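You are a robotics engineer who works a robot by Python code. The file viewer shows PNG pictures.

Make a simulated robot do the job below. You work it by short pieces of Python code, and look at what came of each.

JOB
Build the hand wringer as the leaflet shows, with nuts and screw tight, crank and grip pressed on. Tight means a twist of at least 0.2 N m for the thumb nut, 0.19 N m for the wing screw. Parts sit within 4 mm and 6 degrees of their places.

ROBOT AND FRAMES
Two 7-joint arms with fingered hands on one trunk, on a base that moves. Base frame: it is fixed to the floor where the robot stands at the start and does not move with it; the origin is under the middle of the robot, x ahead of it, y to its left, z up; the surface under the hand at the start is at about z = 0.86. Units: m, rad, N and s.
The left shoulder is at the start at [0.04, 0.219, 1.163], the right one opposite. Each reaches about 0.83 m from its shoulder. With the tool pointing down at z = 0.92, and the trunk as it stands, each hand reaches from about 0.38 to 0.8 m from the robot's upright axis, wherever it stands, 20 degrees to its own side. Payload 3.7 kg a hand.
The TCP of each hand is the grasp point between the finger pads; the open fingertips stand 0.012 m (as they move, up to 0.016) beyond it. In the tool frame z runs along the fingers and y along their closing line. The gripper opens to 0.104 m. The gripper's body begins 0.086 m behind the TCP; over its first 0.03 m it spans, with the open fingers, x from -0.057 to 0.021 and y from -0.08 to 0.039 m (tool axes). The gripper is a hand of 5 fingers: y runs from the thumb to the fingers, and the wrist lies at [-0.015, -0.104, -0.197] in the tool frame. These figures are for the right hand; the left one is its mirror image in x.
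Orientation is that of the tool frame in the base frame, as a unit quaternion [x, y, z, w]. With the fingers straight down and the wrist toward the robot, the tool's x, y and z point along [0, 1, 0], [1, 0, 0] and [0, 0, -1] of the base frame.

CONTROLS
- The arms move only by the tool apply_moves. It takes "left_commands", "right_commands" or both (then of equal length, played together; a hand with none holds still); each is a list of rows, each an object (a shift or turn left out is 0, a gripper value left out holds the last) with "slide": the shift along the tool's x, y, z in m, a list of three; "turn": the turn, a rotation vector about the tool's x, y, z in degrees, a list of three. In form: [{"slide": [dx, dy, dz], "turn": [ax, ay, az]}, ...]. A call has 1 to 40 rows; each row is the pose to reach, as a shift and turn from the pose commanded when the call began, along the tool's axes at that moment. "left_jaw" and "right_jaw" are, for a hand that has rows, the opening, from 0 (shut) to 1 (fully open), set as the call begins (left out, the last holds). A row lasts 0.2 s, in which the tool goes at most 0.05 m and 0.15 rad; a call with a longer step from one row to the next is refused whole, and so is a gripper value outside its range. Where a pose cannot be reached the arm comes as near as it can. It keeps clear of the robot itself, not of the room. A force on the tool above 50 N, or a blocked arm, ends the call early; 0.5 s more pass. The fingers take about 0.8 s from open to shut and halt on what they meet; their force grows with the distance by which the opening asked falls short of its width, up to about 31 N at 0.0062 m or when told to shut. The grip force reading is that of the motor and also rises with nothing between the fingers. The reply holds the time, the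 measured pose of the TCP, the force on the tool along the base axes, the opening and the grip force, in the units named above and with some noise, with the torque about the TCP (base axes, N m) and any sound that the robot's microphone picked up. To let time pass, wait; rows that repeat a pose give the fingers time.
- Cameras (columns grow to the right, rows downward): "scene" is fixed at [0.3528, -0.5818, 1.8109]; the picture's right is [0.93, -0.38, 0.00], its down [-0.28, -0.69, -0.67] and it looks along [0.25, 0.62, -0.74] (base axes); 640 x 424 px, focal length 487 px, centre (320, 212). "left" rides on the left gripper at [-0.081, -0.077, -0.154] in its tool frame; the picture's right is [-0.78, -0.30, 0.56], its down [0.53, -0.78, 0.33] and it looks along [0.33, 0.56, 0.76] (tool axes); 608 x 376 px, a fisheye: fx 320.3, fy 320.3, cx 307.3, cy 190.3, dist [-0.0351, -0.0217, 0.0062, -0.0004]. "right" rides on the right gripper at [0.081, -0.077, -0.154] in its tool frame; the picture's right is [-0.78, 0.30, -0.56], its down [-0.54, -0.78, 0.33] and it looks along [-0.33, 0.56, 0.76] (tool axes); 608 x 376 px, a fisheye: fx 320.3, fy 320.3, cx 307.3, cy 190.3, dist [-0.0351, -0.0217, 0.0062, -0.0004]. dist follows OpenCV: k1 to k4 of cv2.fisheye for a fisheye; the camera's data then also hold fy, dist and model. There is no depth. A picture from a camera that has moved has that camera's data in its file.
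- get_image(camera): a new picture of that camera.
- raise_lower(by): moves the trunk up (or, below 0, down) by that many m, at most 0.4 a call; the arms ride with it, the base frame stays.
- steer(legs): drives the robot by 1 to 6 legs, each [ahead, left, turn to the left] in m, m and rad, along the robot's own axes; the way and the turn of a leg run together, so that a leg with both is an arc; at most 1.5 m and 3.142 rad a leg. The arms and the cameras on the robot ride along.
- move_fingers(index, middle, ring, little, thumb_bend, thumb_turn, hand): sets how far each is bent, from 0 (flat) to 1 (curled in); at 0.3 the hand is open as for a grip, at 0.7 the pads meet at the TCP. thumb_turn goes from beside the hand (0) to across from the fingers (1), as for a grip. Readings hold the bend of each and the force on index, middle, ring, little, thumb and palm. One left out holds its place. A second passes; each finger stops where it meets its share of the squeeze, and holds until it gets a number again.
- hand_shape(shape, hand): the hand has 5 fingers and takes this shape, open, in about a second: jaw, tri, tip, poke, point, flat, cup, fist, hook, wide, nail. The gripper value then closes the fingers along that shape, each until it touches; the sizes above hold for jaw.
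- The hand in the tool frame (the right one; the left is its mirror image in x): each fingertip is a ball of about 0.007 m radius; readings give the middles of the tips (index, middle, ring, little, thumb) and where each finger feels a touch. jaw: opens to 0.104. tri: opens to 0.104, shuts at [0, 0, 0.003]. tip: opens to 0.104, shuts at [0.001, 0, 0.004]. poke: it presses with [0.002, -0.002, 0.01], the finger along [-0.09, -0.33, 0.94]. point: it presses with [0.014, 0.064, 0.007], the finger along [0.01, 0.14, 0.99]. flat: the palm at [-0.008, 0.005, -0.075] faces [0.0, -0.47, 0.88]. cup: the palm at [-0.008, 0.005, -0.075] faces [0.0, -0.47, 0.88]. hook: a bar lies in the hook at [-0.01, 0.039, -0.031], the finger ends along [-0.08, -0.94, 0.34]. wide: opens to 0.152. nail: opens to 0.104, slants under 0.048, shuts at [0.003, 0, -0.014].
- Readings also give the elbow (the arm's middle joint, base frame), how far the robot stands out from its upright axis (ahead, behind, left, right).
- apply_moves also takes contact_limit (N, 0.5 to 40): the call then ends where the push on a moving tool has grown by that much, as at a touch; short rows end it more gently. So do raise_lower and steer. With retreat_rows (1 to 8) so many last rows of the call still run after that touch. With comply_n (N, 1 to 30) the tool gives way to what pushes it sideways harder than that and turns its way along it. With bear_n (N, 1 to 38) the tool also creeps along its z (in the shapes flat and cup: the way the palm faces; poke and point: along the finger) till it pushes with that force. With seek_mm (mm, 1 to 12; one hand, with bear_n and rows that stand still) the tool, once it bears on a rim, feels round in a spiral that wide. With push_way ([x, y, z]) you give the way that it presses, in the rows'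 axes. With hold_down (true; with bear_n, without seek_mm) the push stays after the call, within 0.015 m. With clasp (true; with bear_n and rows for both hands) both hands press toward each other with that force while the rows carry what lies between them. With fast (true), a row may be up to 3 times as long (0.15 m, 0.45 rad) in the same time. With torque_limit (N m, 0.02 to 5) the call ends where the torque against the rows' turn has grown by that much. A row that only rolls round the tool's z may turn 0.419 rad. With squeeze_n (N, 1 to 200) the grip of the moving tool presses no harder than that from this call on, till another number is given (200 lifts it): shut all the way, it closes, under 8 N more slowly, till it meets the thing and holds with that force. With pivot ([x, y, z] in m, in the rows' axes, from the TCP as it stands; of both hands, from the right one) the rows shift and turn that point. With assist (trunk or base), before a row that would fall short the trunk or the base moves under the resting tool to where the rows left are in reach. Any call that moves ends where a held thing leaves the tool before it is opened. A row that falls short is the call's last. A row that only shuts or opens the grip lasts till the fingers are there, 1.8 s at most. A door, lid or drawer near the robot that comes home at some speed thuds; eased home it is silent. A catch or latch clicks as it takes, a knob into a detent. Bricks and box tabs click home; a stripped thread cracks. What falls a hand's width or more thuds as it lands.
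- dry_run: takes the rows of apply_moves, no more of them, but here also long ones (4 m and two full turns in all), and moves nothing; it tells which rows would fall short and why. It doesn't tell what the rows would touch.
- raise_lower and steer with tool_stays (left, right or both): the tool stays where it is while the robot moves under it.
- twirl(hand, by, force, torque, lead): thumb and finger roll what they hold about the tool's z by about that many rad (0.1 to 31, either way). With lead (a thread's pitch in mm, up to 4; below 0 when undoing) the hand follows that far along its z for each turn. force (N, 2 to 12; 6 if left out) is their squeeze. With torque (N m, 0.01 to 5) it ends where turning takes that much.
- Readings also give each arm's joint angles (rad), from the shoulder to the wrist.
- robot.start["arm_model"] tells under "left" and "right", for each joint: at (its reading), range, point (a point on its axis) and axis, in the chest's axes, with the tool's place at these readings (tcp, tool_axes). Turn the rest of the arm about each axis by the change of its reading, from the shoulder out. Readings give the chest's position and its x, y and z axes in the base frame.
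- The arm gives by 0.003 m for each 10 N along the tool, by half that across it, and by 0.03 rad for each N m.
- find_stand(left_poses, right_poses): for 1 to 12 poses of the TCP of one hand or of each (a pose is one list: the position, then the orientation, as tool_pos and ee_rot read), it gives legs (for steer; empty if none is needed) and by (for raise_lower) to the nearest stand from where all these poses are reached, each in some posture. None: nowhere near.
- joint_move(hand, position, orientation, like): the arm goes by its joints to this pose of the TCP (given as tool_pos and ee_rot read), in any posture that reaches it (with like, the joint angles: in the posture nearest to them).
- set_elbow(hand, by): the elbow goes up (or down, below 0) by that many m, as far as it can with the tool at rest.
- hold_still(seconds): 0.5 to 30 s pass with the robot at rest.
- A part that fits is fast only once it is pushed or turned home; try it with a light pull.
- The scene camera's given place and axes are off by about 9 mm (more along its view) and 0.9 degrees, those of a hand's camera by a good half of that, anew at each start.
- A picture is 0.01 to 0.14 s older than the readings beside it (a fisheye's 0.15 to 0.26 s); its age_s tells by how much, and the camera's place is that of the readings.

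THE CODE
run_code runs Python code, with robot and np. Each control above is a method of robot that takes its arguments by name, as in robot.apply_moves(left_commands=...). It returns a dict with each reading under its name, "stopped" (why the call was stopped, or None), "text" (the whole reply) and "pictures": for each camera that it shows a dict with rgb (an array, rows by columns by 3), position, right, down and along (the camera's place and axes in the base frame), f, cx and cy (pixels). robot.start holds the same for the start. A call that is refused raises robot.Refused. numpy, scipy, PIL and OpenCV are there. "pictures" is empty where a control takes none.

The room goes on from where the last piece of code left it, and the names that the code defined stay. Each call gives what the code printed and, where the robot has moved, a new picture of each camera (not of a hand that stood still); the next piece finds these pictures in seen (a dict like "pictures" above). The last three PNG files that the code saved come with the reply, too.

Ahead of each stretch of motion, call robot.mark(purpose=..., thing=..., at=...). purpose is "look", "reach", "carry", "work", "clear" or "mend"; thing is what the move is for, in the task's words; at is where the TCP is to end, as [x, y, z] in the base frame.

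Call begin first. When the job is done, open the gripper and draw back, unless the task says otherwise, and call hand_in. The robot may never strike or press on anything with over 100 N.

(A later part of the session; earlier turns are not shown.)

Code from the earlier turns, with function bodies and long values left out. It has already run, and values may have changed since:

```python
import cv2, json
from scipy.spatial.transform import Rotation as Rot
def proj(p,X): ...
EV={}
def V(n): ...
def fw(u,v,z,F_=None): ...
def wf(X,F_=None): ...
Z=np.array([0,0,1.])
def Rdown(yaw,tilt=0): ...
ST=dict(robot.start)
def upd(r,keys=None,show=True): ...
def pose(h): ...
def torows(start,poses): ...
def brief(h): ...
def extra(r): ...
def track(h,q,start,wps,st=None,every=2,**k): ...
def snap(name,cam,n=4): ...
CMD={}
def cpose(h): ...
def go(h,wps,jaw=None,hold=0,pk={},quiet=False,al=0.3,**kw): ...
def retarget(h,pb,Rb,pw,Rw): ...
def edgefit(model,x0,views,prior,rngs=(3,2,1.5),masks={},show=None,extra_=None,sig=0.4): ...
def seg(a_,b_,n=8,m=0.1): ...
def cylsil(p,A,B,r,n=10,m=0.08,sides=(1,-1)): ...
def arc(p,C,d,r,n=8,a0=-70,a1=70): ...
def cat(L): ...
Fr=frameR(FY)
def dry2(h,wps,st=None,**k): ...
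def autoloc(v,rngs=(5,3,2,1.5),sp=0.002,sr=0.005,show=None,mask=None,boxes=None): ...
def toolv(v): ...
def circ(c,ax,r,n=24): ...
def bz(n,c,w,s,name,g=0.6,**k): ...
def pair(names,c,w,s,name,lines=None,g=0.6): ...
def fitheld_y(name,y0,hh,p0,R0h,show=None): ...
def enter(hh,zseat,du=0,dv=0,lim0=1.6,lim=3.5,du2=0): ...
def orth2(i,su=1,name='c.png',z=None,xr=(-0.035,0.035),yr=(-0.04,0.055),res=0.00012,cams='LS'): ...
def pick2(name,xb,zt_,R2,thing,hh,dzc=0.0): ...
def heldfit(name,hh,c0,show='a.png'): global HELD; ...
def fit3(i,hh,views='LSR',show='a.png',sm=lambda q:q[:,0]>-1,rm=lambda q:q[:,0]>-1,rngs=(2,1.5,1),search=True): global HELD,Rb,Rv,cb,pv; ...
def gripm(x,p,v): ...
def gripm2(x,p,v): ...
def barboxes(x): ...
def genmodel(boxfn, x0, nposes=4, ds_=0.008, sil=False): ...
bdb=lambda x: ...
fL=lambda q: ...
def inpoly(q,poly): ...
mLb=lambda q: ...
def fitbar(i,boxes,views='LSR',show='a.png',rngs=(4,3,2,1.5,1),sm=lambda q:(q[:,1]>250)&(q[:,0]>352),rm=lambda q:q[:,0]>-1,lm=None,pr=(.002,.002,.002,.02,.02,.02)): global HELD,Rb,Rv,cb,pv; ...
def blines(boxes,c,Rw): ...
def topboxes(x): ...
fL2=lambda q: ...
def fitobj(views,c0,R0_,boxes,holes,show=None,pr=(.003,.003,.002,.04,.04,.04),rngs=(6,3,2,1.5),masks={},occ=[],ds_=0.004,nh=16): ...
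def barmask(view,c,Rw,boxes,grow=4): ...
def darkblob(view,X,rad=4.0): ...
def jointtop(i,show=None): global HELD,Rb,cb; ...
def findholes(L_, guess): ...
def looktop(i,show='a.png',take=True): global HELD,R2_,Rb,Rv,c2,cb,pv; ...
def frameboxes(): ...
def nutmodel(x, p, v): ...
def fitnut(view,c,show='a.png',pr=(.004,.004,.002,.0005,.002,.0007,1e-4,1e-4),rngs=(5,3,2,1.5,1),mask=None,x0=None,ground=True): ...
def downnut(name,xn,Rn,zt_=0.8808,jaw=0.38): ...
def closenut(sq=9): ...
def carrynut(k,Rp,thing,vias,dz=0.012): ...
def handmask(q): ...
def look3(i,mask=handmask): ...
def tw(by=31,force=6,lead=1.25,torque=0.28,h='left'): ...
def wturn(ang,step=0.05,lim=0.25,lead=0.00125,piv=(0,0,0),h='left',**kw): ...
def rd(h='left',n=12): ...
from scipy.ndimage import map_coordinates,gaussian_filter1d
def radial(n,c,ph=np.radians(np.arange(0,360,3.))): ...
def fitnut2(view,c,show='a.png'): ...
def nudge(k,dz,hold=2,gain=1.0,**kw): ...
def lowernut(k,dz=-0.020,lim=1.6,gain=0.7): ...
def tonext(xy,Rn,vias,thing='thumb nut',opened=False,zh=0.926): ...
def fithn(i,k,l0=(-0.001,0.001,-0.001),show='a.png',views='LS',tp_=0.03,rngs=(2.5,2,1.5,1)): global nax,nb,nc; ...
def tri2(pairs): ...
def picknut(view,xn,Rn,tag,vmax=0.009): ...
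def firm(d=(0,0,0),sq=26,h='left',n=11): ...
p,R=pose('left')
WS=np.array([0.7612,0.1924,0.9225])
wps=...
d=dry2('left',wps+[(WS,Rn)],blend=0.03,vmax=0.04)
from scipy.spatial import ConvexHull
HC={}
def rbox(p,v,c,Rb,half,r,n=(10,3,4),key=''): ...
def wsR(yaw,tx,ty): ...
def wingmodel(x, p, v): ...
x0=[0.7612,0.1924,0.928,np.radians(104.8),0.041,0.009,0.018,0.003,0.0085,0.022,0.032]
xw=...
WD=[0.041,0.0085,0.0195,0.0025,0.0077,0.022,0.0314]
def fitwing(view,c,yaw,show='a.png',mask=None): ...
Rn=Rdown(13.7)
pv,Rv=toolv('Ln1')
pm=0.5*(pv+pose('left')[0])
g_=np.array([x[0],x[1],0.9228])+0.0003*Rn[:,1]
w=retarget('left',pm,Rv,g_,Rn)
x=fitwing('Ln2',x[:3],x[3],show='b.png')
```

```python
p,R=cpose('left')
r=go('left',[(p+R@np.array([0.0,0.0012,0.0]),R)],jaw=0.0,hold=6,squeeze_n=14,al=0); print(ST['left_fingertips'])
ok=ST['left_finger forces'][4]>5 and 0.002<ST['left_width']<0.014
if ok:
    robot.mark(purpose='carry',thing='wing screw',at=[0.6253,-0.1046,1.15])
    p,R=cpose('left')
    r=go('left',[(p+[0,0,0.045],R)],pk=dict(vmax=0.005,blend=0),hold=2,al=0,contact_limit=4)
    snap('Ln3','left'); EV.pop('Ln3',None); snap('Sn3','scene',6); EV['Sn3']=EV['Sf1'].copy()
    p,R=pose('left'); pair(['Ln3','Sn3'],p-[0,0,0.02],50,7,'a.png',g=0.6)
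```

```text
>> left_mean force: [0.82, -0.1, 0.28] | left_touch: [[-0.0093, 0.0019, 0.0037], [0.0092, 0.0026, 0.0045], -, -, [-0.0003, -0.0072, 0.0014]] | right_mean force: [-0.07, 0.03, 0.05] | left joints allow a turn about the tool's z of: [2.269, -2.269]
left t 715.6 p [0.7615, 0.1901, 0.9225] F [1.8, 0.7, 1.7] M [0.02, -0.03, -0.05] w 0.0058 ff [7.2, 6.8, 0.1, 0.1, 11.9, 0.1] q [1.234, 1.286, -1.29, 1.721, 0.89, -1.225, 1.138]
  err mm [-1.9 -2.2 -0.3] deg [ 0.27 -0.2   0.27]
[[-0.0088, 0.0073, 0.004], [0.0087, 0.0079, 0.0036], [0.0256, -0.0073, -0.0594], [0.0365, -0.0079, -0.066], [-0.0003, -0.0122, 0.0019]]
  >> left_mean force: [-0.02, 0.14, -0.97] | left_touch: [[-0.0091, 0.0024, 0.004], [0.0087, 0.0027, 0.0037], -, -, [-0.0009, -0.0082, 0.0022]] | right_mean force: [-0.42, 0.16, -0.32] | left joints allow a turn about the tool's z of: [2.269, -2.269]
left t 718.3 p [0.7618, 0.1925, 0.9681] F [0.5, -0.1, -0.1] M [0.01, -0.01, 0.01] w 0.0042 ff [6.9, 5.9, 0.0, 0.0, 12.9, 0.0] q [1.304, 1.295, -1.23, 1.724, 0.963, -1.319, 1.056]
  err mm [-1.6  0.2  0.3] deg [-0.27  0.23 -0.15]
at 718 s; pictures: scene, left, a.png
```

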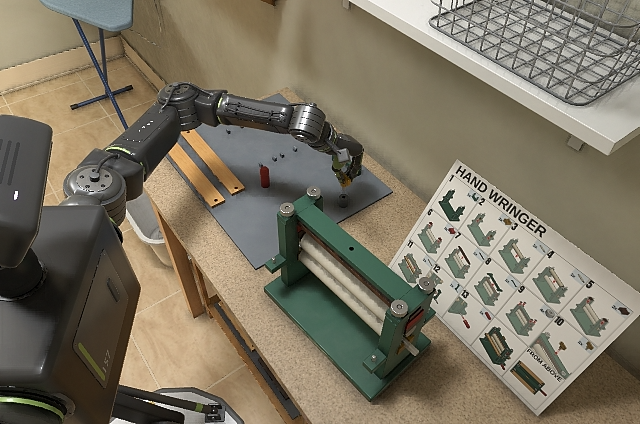

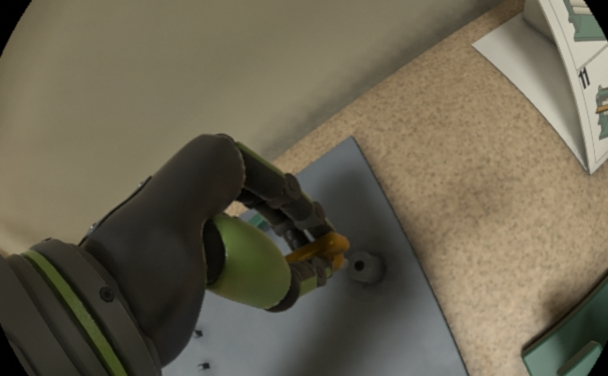

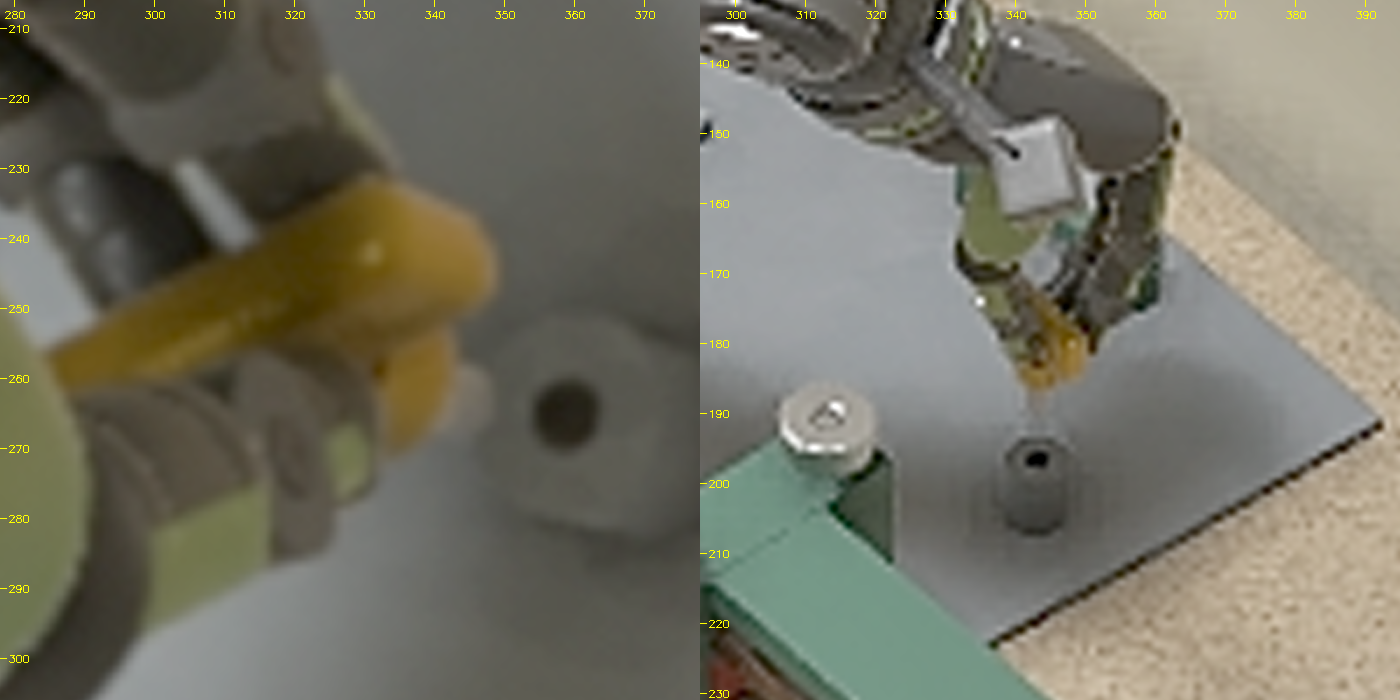

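```python
p,R=cpose('left'); q0=np.array(ST['left_joint angles']); C0=fw(0,0,1.14)
for y0 in (30,50,70):
    wps=[(p+[0,0,0.03],R),(np.array([0.71,0.15,1.16]),Rdown(15)),(np.array([0.66,0.04,1.215]),Rdown(y0*0.6)),(C0+[0,0,0.07],Rdown(y0)),(C0,Rdown(y0))]
    print(y0,dry2('left',wps,blend=0.03,vmax=0.05))
    print(dry2('left',wps+[(C0,Rdown(y0-90)),(C0,Rdown(y0-180))],blend=0.0,vmax=0.1,wmax=0.3))
y0=50
wps=[(p+[0,0,0.03],R),(np.array([0.71,0.15,1.16]),Rdown(15)),(np.array([0.66,0.04,1.215]),Rdown(y0*0.6)),(C0+[0,0,0.07],Rdown(y0)),(C0,Rdown(y0))]
q=track('left',q0,(p,R),wps,every=4,blend=0.03,vmax=0.04)
q=track('left',q,wps[-1],[(C0,Rdown(y0-90)),(C0,Rdown(y0-180))],every=2,blend=0.0,wmax=0.13)
print([j['range'] for j in robot.start['arm_model']['left']['joints']] if 'joints' in robot.start['arm_model']['left'] else robot.start['arm_model']['left'].keys())
```

```text
30 every row is in reach
every row is in reach
50 every row is in reach
every row is in reach
70 every row is in reach
every row is in reach
0 0.0 0.64 [ 1.34  1.28 -1.21  1.71  0.98 -1.37  1.02] el [0.43 0.37 1.14] p [0.763 0.192 0.991]
4 0.0 0.21 [ 1.63  1.18 -1.09  1.76  1.09 -1.8   1.01] el [0.46 0.35 1.18] p [0.72  0.158 1.131]
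8 0.0 0.0 [ 2.18  0.84 -1.58  1.71  1.36 -2.01  1.53] el [0.48 0.27 1.29] p [0.665 0.05  1.209]
12 0.0 0.0 [ 2.32  0.32 -1.89  1.41  1.71 -2.01  2.06] el [0.47 0.12 1.37] p [ 0.628 -0.092  1.207]
15 0.0 0.08 [ 2.23  0.31 -1.92  1.52  1.7  -1.93  2.23] el [0.49 0.11 1.34] p [ 0.625 -0.105  1.14 ]
0 0.0 0.11 [ 2.23  0.33 -1.91  1.56  1.68 -1.9   2.17] el [0.49 0.12 1.34] p [ 0.625 -0.105  1.14 ]
2 0.0 0.21 [ 2.25  0.41 -1.88  1.67  1.6  -1.79  1.99] el [0.49 0.15 1.34] p [ 0.625 -0.105  1.14 ]
4 0.0 0.33 [ 2.25  0.5  -1.86  1.77  1.53 -1.68  1.79] el [0.49 0.17 1.34] p [ 0.625 -0.105  1.14 ]
6 0.0 0.45 [ 2.24  0.59 -1.83  1.83  1.49 -1.56  1.57] el [0.49 0.2  1.33] p [ 0.625 -0.105  1.14 ]
8 0.0 0.57 [ 2.21  0.67 -1.79  1.87  1.48 -1.44  1.32] el [0.49 0.22 1.31] p [ 0.625 -0.105  1.14 ]
10 0.0 0.64 [ 2.18  0.75 -1.75  1.88  1.52 -1.32  1.03] el [0.49 0.24 1.3 ] p [ 0.625 -0.105  1.14 ]
12 0.0 0.67 [ 2.13  0.81 -1.7   1.85  1.6  -1.22  0.72] el [0.49 0.26 1.28] p [ 0.625 -0.105  1.14 ]
14 0.0 0.73 [ 2.06  0.84 -1.64  1.79  1.74 -1.18  0.37] el [0.5  0.26 1.27] p [ 0.625 -0.105  1.14 ]
16 0.0 0.81 [ 1.99  0.84 -1.58  1.7   1.88 -1.19  0.02] el [0.5  0.26 1.26] p [ 0.625 -0.105  1.14 ]
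18 0.0 0.75 [ 1.92  0.81 -1.51  1.59  2.03 -1.26 -0.31] el [0.51 0.25 1.24] p [ 0.625 -0.105  1.14 ]
20 0.0 0.63 [ 1.87  0.75 -1.46  1.47  2.14 -1.38 -0.61] el [0.52 0.23 1.24] p [ 0.625 -0.105  1.14 ]
22 0.0 0.48 [ 1.83  0.68 -1.42  1.33  2.22 -1.53 -0.87] el [0.53 0.21 1.23] p [ 0.625 -0.105  1.14 ]
24 0.0 0.34 [ 1.81  0.6  -1.39  1.2   2.26 -1.67 -1.09] el [0.53 0.19 1.23] p [ 0.625 -0.105  1.14 ]
25 0.0 0.31 [ 1.81  0.59 -1.39  1.18  2.27 -1.7  -1.13] el [0.54 0.18 1.23] p [ 0.625 -0.105  1.14 ]
dict_keys(['at', 'range', 'point', 'axis', 'slides', 'tcp', 'tool_axes'])
at 718 s; pictures: scene
```

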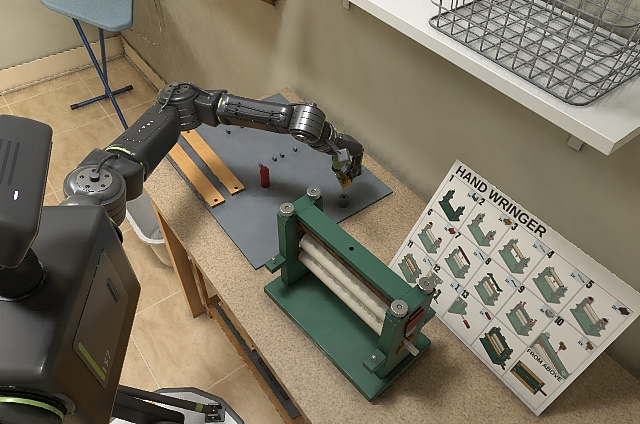

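```python
p,R=cpose('left'); Rn=Rdown(5); tg=fw(0,0,1.168)+[0.002,0.001,0]
wps=[(p+[0,0,0.06],R),(np.array([0.725,0.09,1.15]),Rdown(5)),(np.array([0.665,-0.06,1.185]),Rn),(tg+[0,0,0.012],Rn),(tg,Rn)]
d=dry2('left',wps+[(tg-[0,0,0.035],Rn),(tg-[0,0,0.035],Rdown(-100))],blend=0.03,vmax=0.04,wmax=0.15); print(d)
if 'every' in d:
    robot.mark(purpose='carry',thing='wing screw',at=[0.6253,-0.1046,1.14])
    r=go('left',wps,pk=dict(blend=0.03,vmax=0.035),hold=2); print(ST['left_elbow'],ST['left_fingertips'])
    look3('n4'); c=fw(0,0,1.128)
    L_=circ(fw(0,0,1.107),Z,0.00425)
    pair(['Ln4','Sn4','Rn4'],c,36,7,'a.png',lines=L_)
```

```text
every row is in reach
  >> left_mean force: [0.3, -0.2, -1.03] | left_touch: [[-0.0097, 0.0022, 0.0042], [0.0088, 0.0032, 0.0048], -, -, [0.0001, -0.0081, 0.003]] | right_mean force: [-0.26, -0.02, 0.22] | left joints allow a turn about the tool's z of: [2.793, -1.571]
left t 722.4 p [0.6262, -0.1039, 1.1691] F [1.1, -0.1, -1.0] M [0.0, 0.03, 0.0] w 0.0034 ff [7.8, 5.8, 0.0, 0.0, 13.6, 0.0] q [2.147, 0.576, -1.618, 1.763, 1.443, -1.756, 1.546]
  err mm [-1.1 -0.3  1.1] deg [-0.08  0.08 -0.06]
[0.5041, 0.1923, 1.3062] [[-0.01, 0.0063, 0.0039], [0.0087, 0.0079, 0.0036], [0.0246, -0.004, -0.0654], [0.0374, -0.0059, -0.07], [0.0005, -0.0125, 0.0027]]
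Ln4 n 86 EV mm [-3.  -4.2 -0.1] deg [ 0.26 -0.13  0.1 ] med px 0.16
Rn4 n 121 EV mm [-0.3  0.7  2.2] deg [-0.1   0.12 -0.09] med px 0.18
at 722 s; pictures: scene, left, a.png
```

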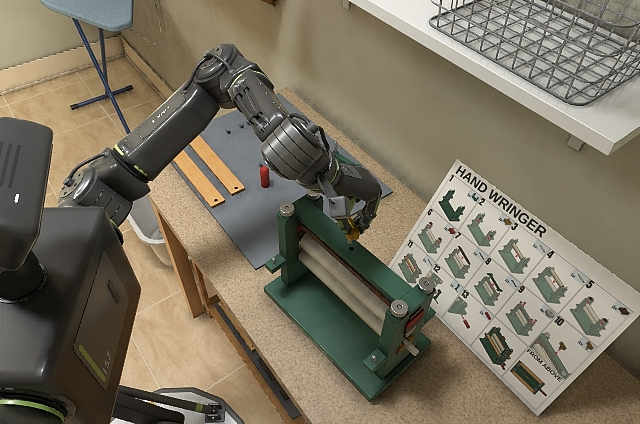

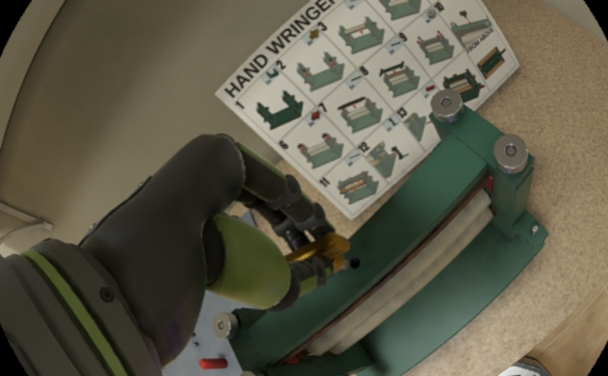

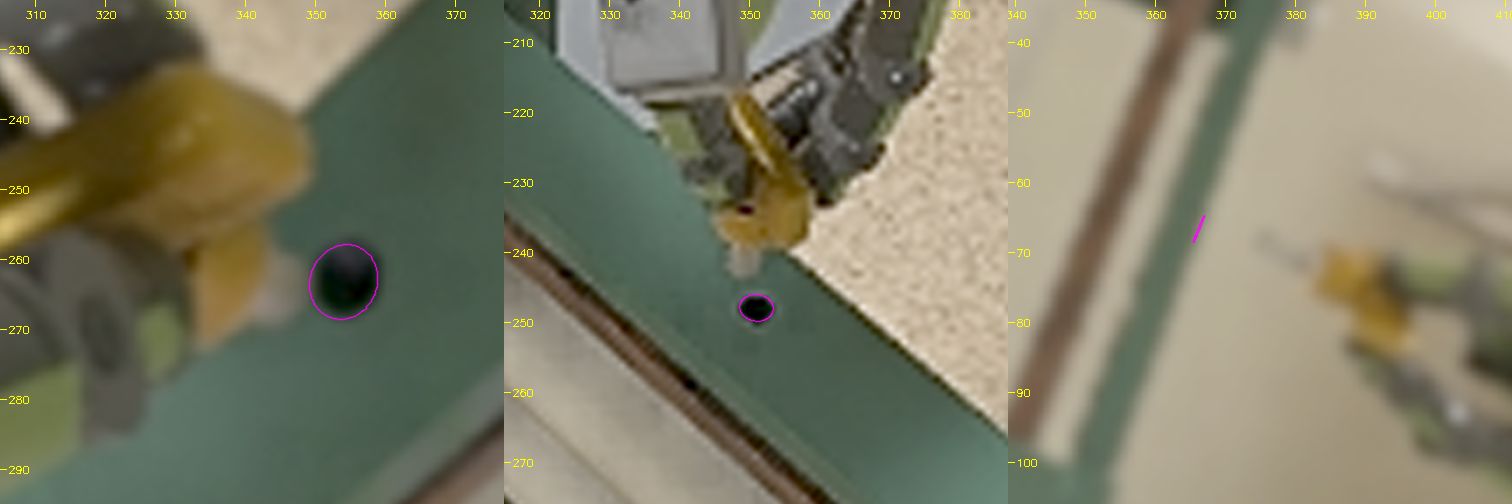

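```python
tp_=tri2([('Ln4',(343.5,264.5)),('Sn4',(349.2,241.3)),('Rn4',(375.2,68.2))]); print('tip',np.round(wf(tp_)*1000,1))
def screwmodel(x,p,v):  # top xyz,yaw,tx,ty,ltip,rs
    Rb=wsR(x[3],x[4],x[5]); top=np.array(x[:3]); ax=Rb[:,2]
    L=rbox(p,v,top-ax*WD[2]/2,Rb,[WD[0]/2,WD[1]/2,WD[2]/2],WD[3])
    L+=cylsil(p,top-ax*0.024,top-ax*WD[6],WD[4],3)+[arc(p,top-ax*WD[6],ax,WD[4],8)]
    if v[0]=='R': L+=cylsil(p,top-ax*(WD[6]+0.002),top-ax*x[6],x[7],5)
    elif v[0]=='S': L+=cylsil(p,top-ax*(WD[6]+0.008),top-ax*x[6],x[7],4)
    L+=[arc(p,top-ax*x[6],ax,x[7],7,-80,80)] if v[0]!='R' else []
    return cat(L)
def isbrass(v):
    im=V(v)['rgb'].astype(float); y=(im[...,0]+im[...,1])/2-im[...,2]; m=((y/(im.sum(2)/3+8)>0.75)&(im[...,0]>im[...,1]*1.08)).astype(np.uint8); return cv2.dilate(m,np.ones((4,4),np.uint8))
def fitscrew(i,x0,show='b.png',views='LSR',pl=0.003):
    global xs_,stip,sax
    HC.clear(); vs=[c+i for c in views]; masks={}
    Rb=wsR(*x0[3:6]); t0=np.array(x0[:3])-Rb[:,2]*x0[6]
    for v in vs:
        m=isbrass(v); vv=V(v); qa=proj(vv,np.array([t0,t0+Rb[:,2]*0.006,t0+Rb[:,2]*0.012])); sc=vv['f']/np.linalg.norm(t0-vv['position'])
        masks[v]=(lambda m,qa,sc:lambda q:(m[np.clip(q[:,1].round().astype(int),0,m.shape[0]-1),np.clip(q[:,0].round().astype(int),0,m.shape[1]-1)]>0)|(np.min(np.linalg.norm(q[:,None]-qa[None],axis=2),1)<0.007*sc))(m,qa,sc)
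    x=edgefit(screwmodel,x0,vs,(.003,.003,.003,.1,.1,.1,pl,.0004),rngs=(3,2,1.5,1),show=show,masks=masks)
    Rb=wsR(*x[3:6]); sax=Rb[:,2]; stip=x[:3]-sax*x[6]; xs_=x; pv,Rv=toolv('L'+i)
    print('top',np.round(wf(x[:3])*1000,1),'tip',np.round(wf(stip)*1000,1),'tilt u,v',np.round(np.degrees(Fr.T@sax)[:2],1),'yaw',round(np.degrees(x[3]),1),'len,r',np.round(x[6:]*1000,1))
    print('in tool top',np.round(Rv.T@(x[:3]-pv)*1000,1),'tip',np.round(Rv.T@(stip-pv)*1000,1)); return x
pv,Rv=toolv('Ln4'); top=pv+Rv@np.array([-0.0005,-0.002,-0.006]); a_=(top-tp_); l_=np.linalg.norm(a_); a_/=a_[2]; print(l_,a_)
x=fitscrew('n4',[*top,np.radians(95),a_[0],a_[1],l_,0.0035])
```

```text
tip [  -2.7   -3.  1124.9]
0.04941263554414613 [ 0.022 -0.085  1.   ]
n {'Ln4': 21, 'Sn4': 33, 'Rn4': 24} med res px 0.26
top [  -0.7   -1.9 1174.2] tip [   0.7   -6.  1129. ] tilt u,v [-1.7  5.2] yaw 89.4 len,r [45.4  3.4]
in tool top [ 2.1 -1.1 -6.1] tip [-0.4 -4.8 39.1]
at 722 s; pictures: b.png
```

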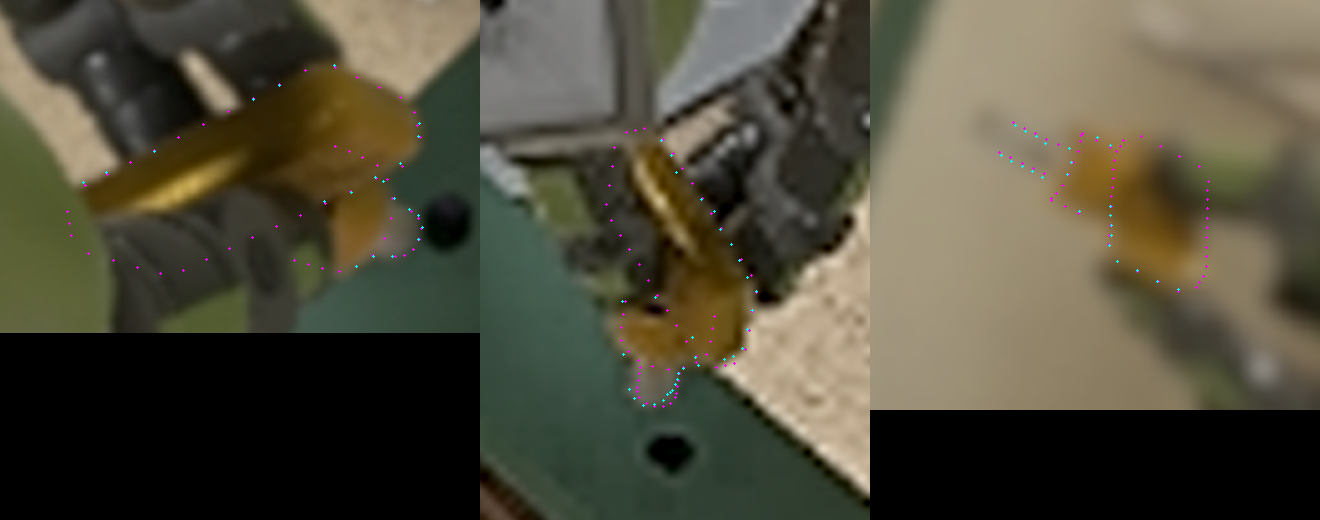

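```python
vv=V('Rn4'); A=np.array([373.0,66.9]); B=np.array([384.,72.5]); 
ts=np.linspace(-0.4,1.1,31); im=vv['rgb'].astype(float).mean(2)
print([(round(float(A[0]+t*(B[0]-A[0])),1),int(map_coordinates(im,[[A[1]+t*(B[1]-A[1])],[A[0]+t*(B[0]-A[0])]],order=1)[0])) for t in ts])
def screwmodel(x,p,v):  # top xyz,yaw,tx,ty,ltip,rs
    Rb=wsR(x[3],x[4],x[5]); top=np.array(x[:3]); ax=Rb[:,2]
    L=rbox(p,v,top-ax*WD[2]/2,Rb,[WD[0]/2,WD[1]/2,WD[2]/2],WD[3])
    L+=cylsil(p,top-ax*0.024,top-ax*WD[6],WD[4],3)+[arc(p,top-ax*WD[6],ax,WD[4],8)]
    if v[0]=='R': L+=cylsil(p,top-ax*(WD[6]+0.002),top-ax*x[6],x[7],6)+[arc(p,top-ax*x[6],ax,x[7],4,-25,25)]
    elif v[0]=='S': L+=cylsil(p,top-ax*(WD[6]+0.010),top-ax*x[6],x[7],4)
    L+=[arc(p,top-ax*x[6],ax,x[7],7,-80,80)] if v[0]!='R' else []
    return cat(L)
top=fw(-0.0007,-0.0019,1.1745); t2=fw(-0.003,-0.003,1.123); a_=top-t2; l_=np.linalg.norm(a_); a_/=a_[2]
x=fitscrew('n4',[*top,np.radians(92),a_[0],a_[1],l_,0.0037],pl=0.001)
```

```text
[(368.6, 122), (369.1, 130), (369.7, 134), (370.2, 135), (370.8, 135), (371.4, 135), (371.9, 134), (372.4, 133), (373.0, 133), (373.6, 129), (374.1, 125), (374.6, 119), (375.2, 114), (375.8, 112), (376.3, 112), (376.9, 113), (377.4, 114), (377.9, 115), (378.5, 114), (379.1, 112), (379.6, 110), (380.1, 106), (380.7, 103), (381.2, 101), (381.8, 103), (382.4, 103), (382.9, 103), (383.4, 97), (384.0, 90), (384.6, 81), (385.1, 75)]
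n {'Ln4': 10, 'Sn4': 34, 'Rn4': 27} med res px 0.17
top [   0.2   -2.9 1174.5] tip [  -3.8   -2.2 1122.9] tilt u,v [ 4.5 -0.8] yaw 91.6 len,r [51.7  3.9]
in tool top [ 0.9 -1.9 -6.3] tip [ 4.9 -2.1 45.2]
at 722 s; pictures: b.png
```

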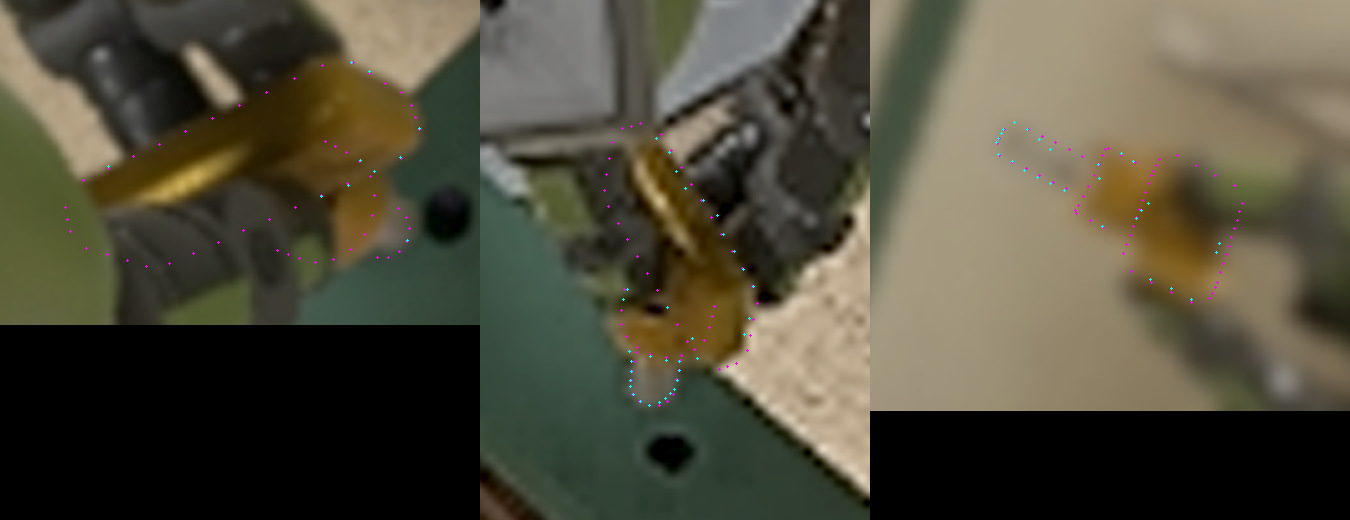

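```python
p,R=cpose('left'); d=Fr@np.array([0.0025,0.0027,0])
r=go('left',[(p+d+[0,0,-0.005],R),(p+d+[0,0,-0.0115],R)],pk=dict(vmax=0.004,blend=0),hold=2,al=0,contact_limit=1.8)
def lookscrew(i):
    look3(i); pv,Rv=toolv('L'+i); top=pv+Rv@np.array([0.0018,-0.0012,-0.0062]); t2=pv+Rv@np.array([0.0025,-0.0025,0.0452]); a_=top-t2; l_=np.linalg.norm(a_); a_/=a_[2]
    print('pred tip',np.round(wf(t2)*1000,1))
    yw=np.arctan2(Rv[1,0],Rv[0,0])-np.radians(3)
    x=fitscrew(i,[*top,yw,a_[0],a_[1],0.0517,0.0038],pl=0.0002)
    L_=circ(fw(0,0,1.107),Z,0.00425)+circ(stip,sax,0.0038)
    pair(['L'+i,'S'+i,'R'+i],fw(0,0,1.115),22,11,'a.png',lines=L_)
    pair(['L'+i,'S'+i,'R'+i],fw(0,0,1.115),22,11,'c.png')
lookscrew('n5')
```

```text
>> left_mean force: [-0.05, 0.44, -1.49] | left_touch: [[-0.0088, 0.002, 0.004], [0.009, 0.0038, 0.0041], -, -, [0.0002, -0.0079, 0.0033]] | right_mean force: [0.09, -0.06, -0.33] | left joints allow a turn about the tool's z of: [2.793, -1.571]
left t 724.0 p [0.6295, -0.1059, 1.1573] F [0.0, -0.1, -0.7] M [0.0, -0.01, -0.02] w 0.0034 ff [7.8, 5.8, 0.0, 0.0, 13.7, 0.1] q [2.126, 0.579, -1.625, 1.773, 1.424, -1.74, 1.555]
  err mm [-0.8 -0.7  0.5] deg [-0.06  0.05 -0.04]
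Ln5 n 82 EV mm [-2.5 -2.4 -1.9] deg [ 0.3  -0.14  0.01] med px 0.14
Rn5 n 124 EV mm [-0.7  0.6  1.7] deg [-0.07  0.09 -0.11] med px 0.2
pred tip [  -0.6   -0.1 1111.8]
n {'Ln5': 16, 'Sn5': 36, 'Rn5': 38} med res px 0.19
top [   0.4    1.7 1161.7] tip [  -1.1   -0.9 1113.1] tilt u,v [1.7 3.1] yaw 90.7 len,r [48.7  3.5]
in tool top [ 2.2 -0.5 -4.7] tip [ 2.8 -3.4 43.9]
at 724 s; pictures: scene, left, b.png, a.png, c.png
```

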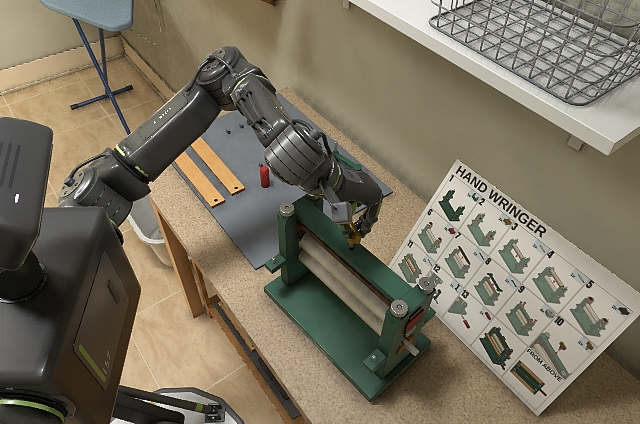

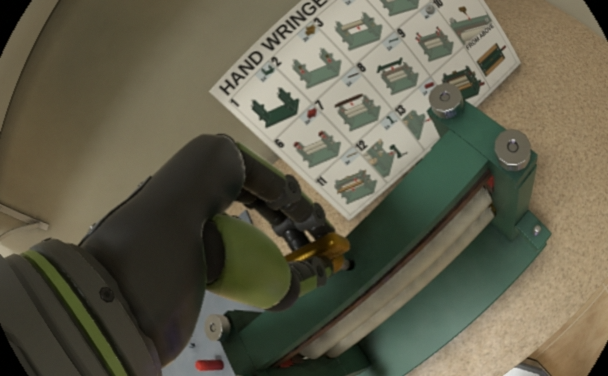

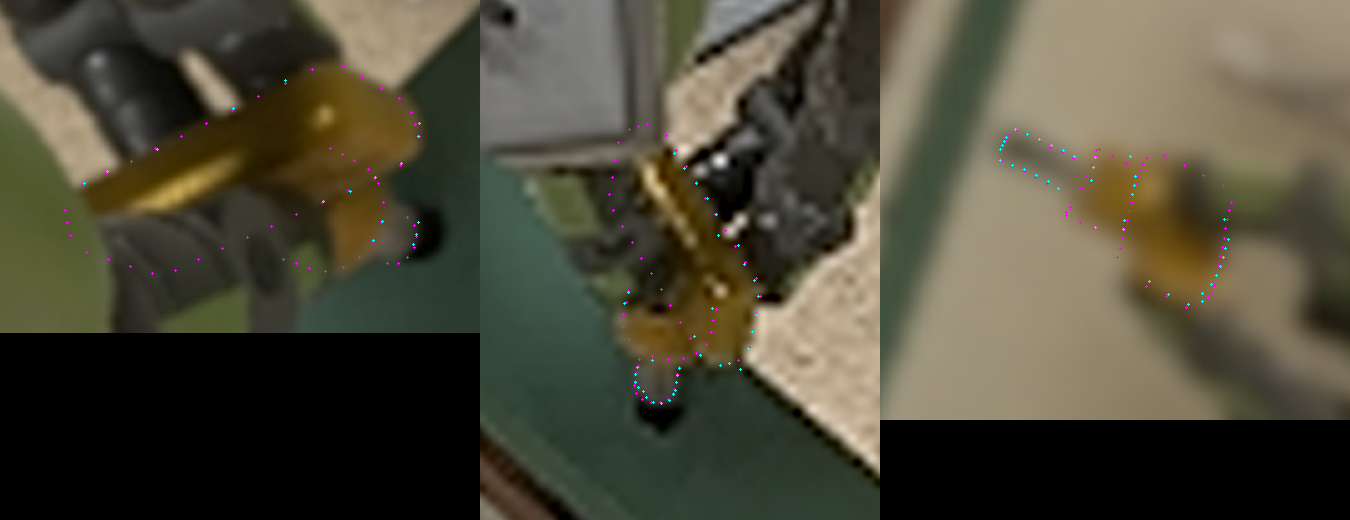

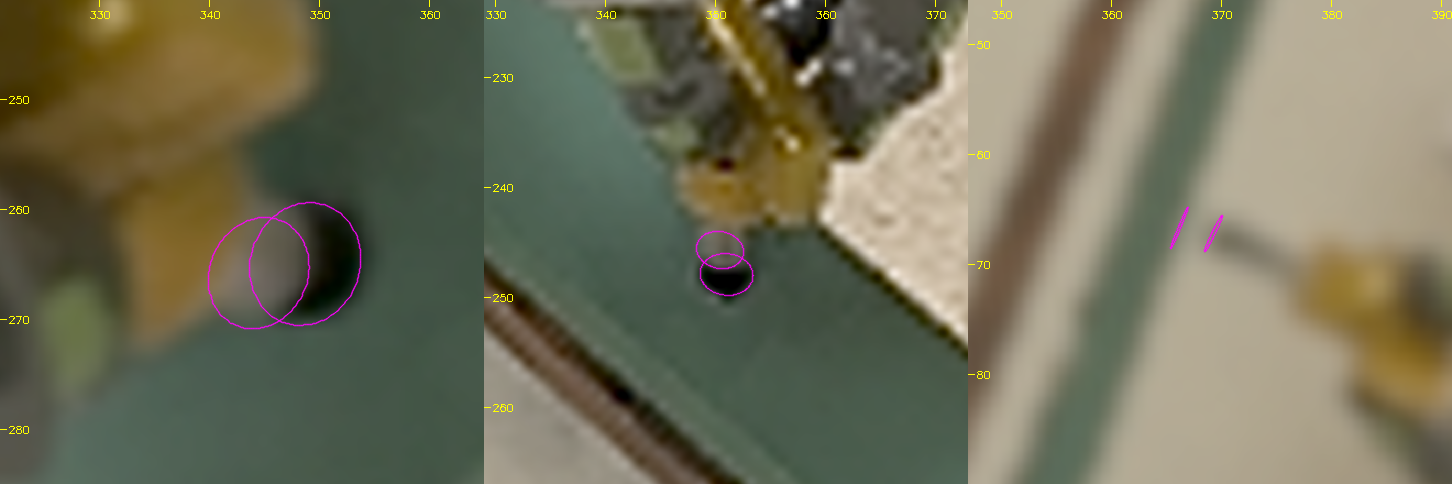

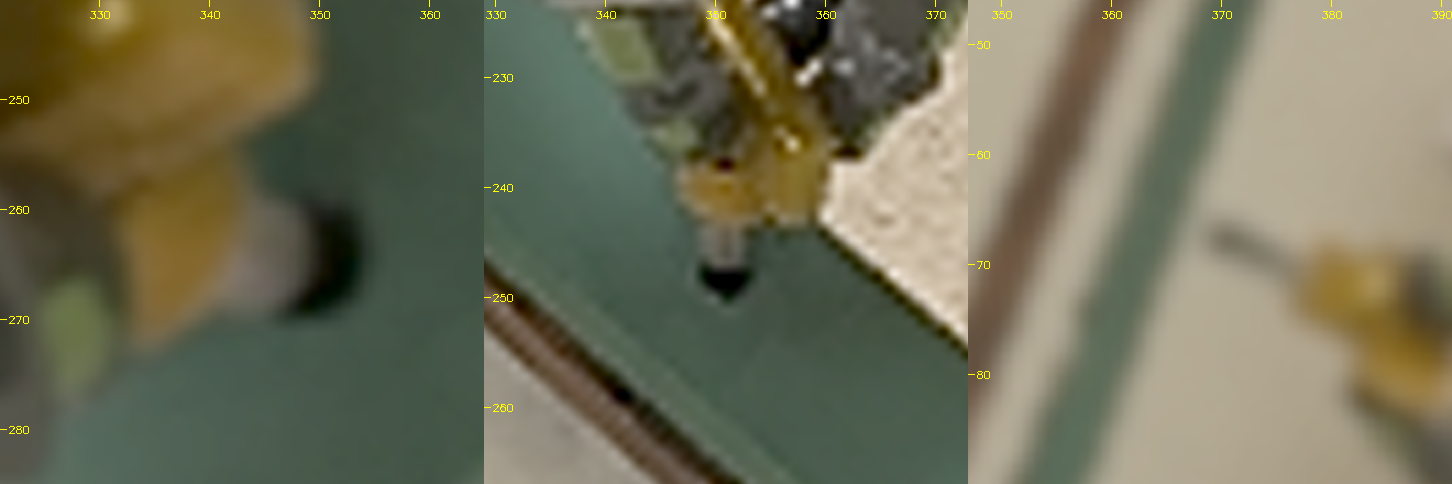

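```python
p,R=cpose('left'); pv,Rv=toolv('Ln5')
D=Rot.from_rotvec(0.7*np.cross(sax,Z)).as_matrix(); off=pv-stip
d=fw(0,0,0)-stip; d[2]=0
p1=p+(D@off-off)+0.8*d; R1=D@R
r=go('left',[(p1+[0,0,-0.003],R1),(p1+[0,0,-0.027],R1)],pk=dict(vmax=0.002,wmax=0.015,blend=0,ease=False),hold=2,al=0,contact_limit=2.0)
look3('n6'); pv,Rv=toolv('Ln6'); print('tip pred',np.round(wf(pv+Rv@np.array([0.0027,-0.003,0.0445]))*1000,1))
pair(['Ln6','Sn6','Rn6'],fw(0,0,1.115),26,10,'a.png',lines=circ(fw(0,0,1.107),Z,0.00425))
```

```text
STOPPED: stopped in row 13 (left hand): the force on the tool changed by as much as was asked; the commanded pose now lies on the row's line, as far along as the tool got
  >> left_touch: [[-0.0092, 0.0022, 0.004], [0.0081, 0.0027, 0.0049], -, -, [-0.0007, -0.0076, 0.0026]] | left joints allow a turn about the tool's z of: [2.967, -1.745] | stopped in row 13 (left hand): the force on the tool changed by as much as was asked; the commanded pose now lies on the row's line, as far along as the tool got
left t 727.0 p [0.6285, -0.1058, 1.1388] F [0.9, -2.5, -1.4] M [0.04, 0.0, -0.01] w 0.0047 ff [8.5, 6.2, 0.0, 0.0, 13.7, 0.0] q [2.098, 0.599, -1.641, 1.857, 1.361, -1.719, 1.627]
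  err mm [-0.9 -0.4  8.8] deg [-0.07 -0.03 -0.12]
Ln6 n 73 EV mm [-3.  -1.1 -1. ] deg [0.1  0.04 0.04] med px 0.13
Rn6 n 129 EV mm [-0.6  0.5  1.4] deg [-0.03  0.12 -0.11] med px 0.2
tip pred [  -0.1   -0.2 1093.5]
at 727 s; pictures: scene, left, a.png
```

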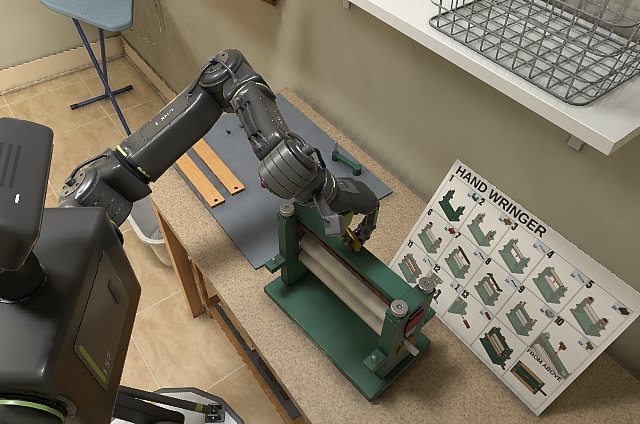

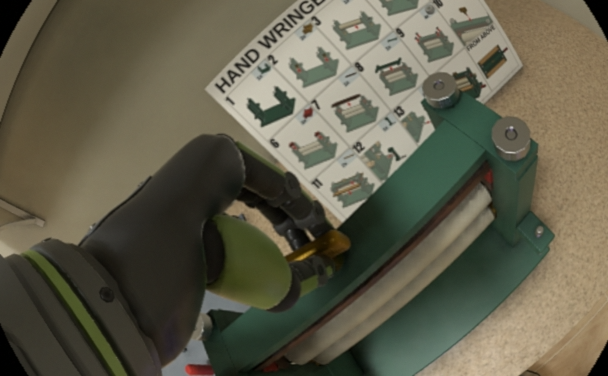

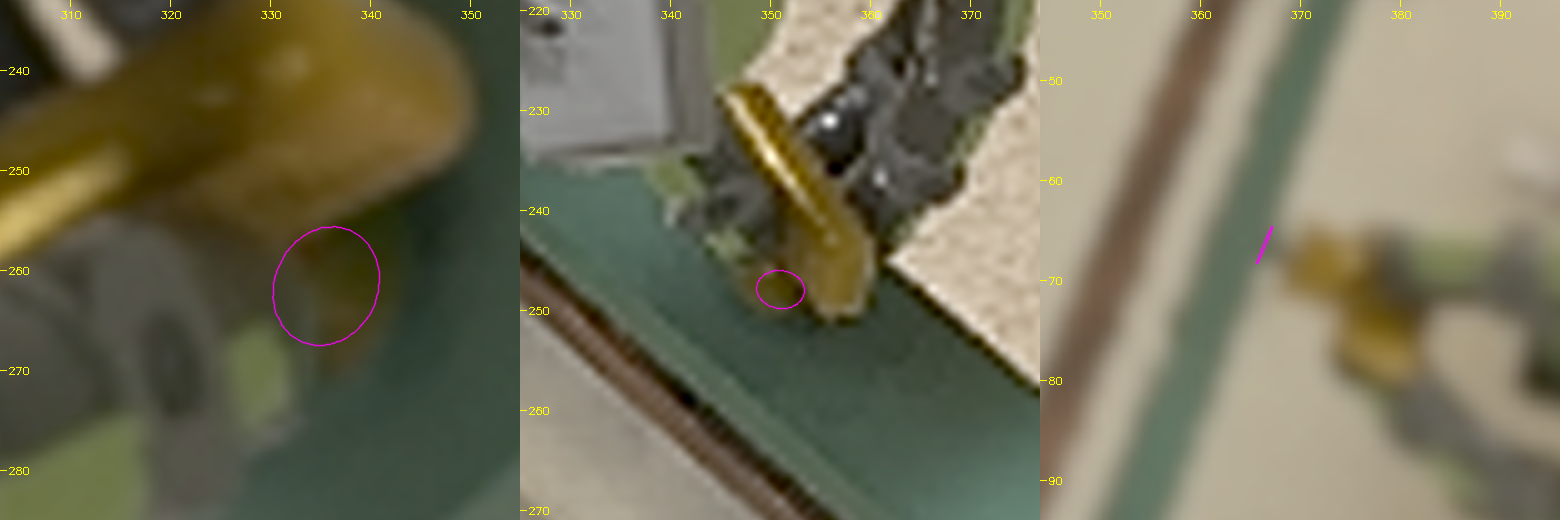

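```python
def axturn(c,ang,step=0.1,lead=0.00125,h='left',hold=0,d=(0,0,0),**kw):
    p,R=cpose(h); n=int(np.ceil(abs(ang)/step)); ps=[]
    for k_,a_ in enumerate(np.linspace(ang/n,ang,n)):
        D=Rot.from_rotvec([0,0,-a_]).as_matrix(); c3=np.array([c[0],c[1],p[2]])
        ps.append((c3+D@(p-c3)+np.array(d)*min(1,(k_+1)/2)-[0,0,lead*a_/(2*np.pi)],D@R))
    ps+=[ps[-1]]*hold; R0_=pose(h)[1]
    r=upd(robot.apply_moves(**{h+'_commands':torows((p,R),ps)},**kw)); CMD.clear(); extra(r); brief(h)
    print('turned',round(-Rot.from_matrix(pose(h)[1]@R0_.T).as_rotvec()[2],3)); return r
robot.mark(purpose='work',thing='wing screw',at=[0.627,-0.105,1.137])
p,R=cpose('left'); c=p+R@np.array([0.0022,-0.0015,0])
r=axturn(c,1.6,step=0.11,d=(0.0003,-0.0015,0),hold=2,torque_limit=0.15)
look3('n7'); pair(['Ln7','Sn7','Rn7'],fw(0,0,1.12),30,9,'a.png',lines=circ(fw(0,0,1.107),Z,0.00425)); print(ST['left_elbow'])
```

```text
>> left_mean force: [0.53, -1.29, -3.26] | left_touch: [[-0.0098, 0.0029, 0.004], [0.0076, 0.0031, 0.0041], -, -, [-0.0011, -0.0065, 0.003]] | right_mean force: [0.0, -0.14, 0.25] | left joints allow a turn about the tool's z of: [1.396, -3.316]
left t 730.5 p [0.6248, -0.1082, 1.1376] F [1.1, -0.8, -4.1] M [0.03, 0.01, 0.05] w 0.0047 ff [8.7, 5.5, 0.0, 0.1, 12.9, 0.1] q [1.805, 0.813, -1.339, 1.599, 1.972, -1.306, -0.297]
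turned 1.6
Ln7 n 91 EV mm [-0.5 -3.2 -0.9] deg [0.35 0.03 0.44] med px 0.18
Rn7 n 130 EV mm [-0.5  0.2  2.1] deg [-0.05  0.23 -0.12] med px 0.19
[0.5198, 0.2527, 1.2174]
at 731 s; pictures: scene, left, a.png
```

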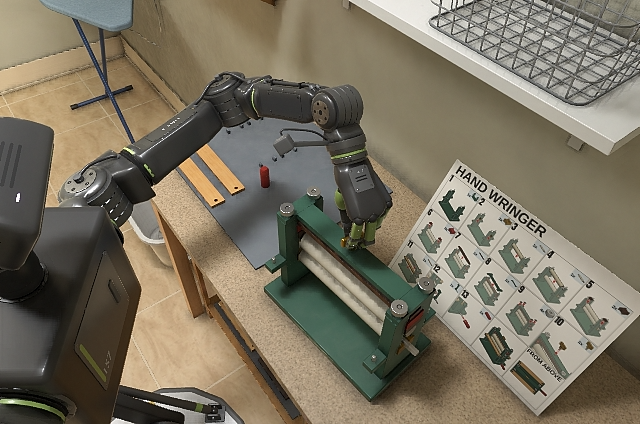

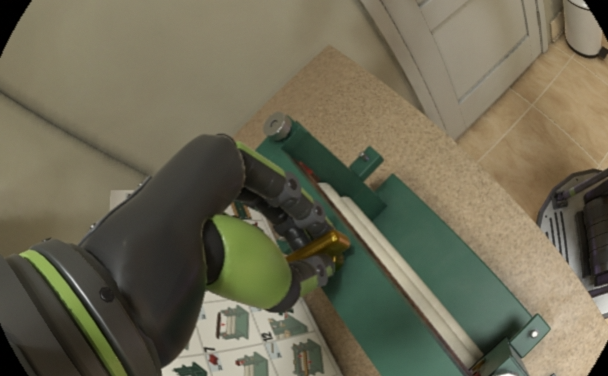

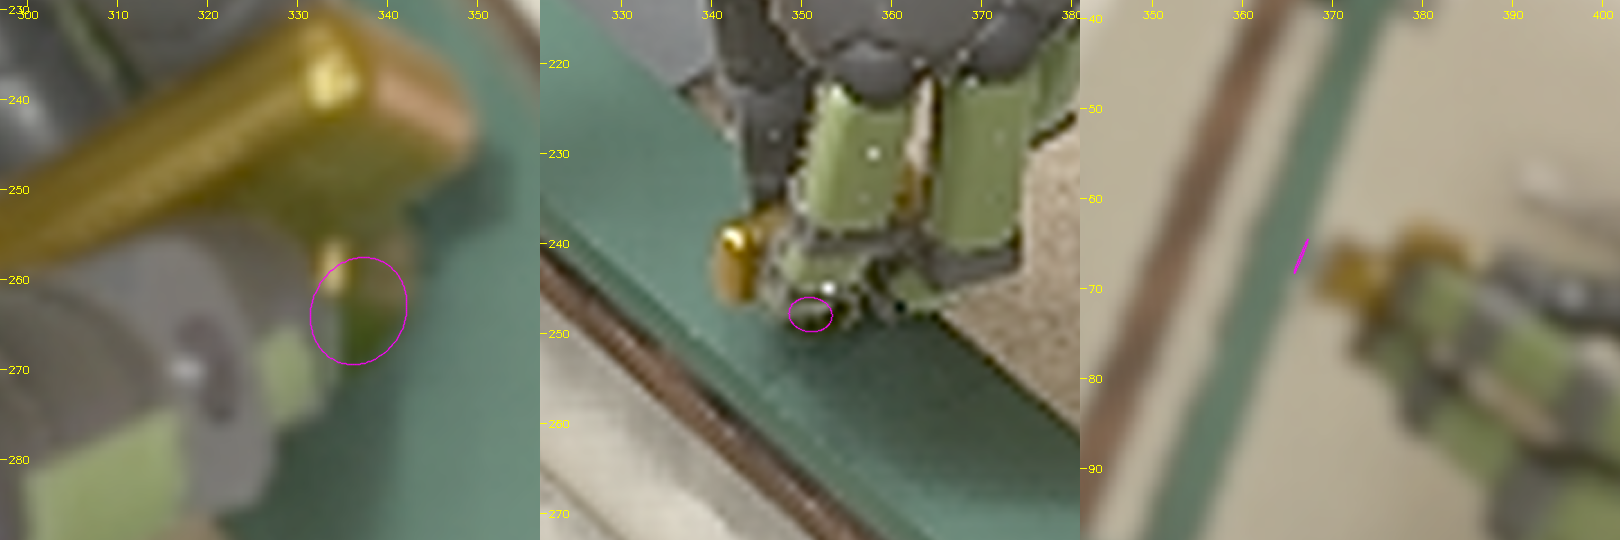

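```python
CMD.clear(); p,R=pose('left')
r=go('left',[(p+[0,0,0.002],R)],jaw=0.3,hold=1,al=0,quiet=True)
r=go('left',[(p+[0,0,0.028],R),(p+[0,0,0.036],Rdown(-50,5))],pk=dict(vmax=0.012,blend=0),al=0,quiet=True)
r=upd(robot.hand_shape(shape='poke',hand='left')); CMD.clear(); brief('left'); print(ST['left_fingertips'],ST['left_bend'])
look3('n8'); pair(['Ln8','Sn8','Rn8'],fw(0,0,1.14),45,6,'a.png')
```

```text
>> left joints allow a turn about the tool's z of: [1.396, -3.316]
  >> left joints allow a turn about the tool's z of: [1.92, -2.618]
left t 735.4 p [0.6239, -0.1066, 1.1738] F [-0.2, 0.2, 0.5] M [0.01, 0.02, 0.01] w 0.0001 ff [0.0, 0.1, 0.0, 0.0, 0.1, 0.1] q [2.011, 0.84, -1.452, 1.824, 1.606, -1.286, 0.55]
[[-0.0008, 0.0115, 0.0054], [0.0094, -0.0042, -0.042], [0.0246, -0.0066, -0.0495], [0.0383, -0.0077, -0.0537], [-0.0381, 0.0408, -0.031]] [0.62, 0.9, 0.91, 0.91, 0.0, 0.06]
Ln8 n 76 EV mm [-1.6 -0.4 -1. ] deg [ 0.17 -0.    0.  ] med px 0.1
Rn8 n 129 EV mm [-0.3  1.2  6.5] deg [-0.3   0.53 -0.16] med px 0.17
at 735 s; pictures: scene, left, a.png
```

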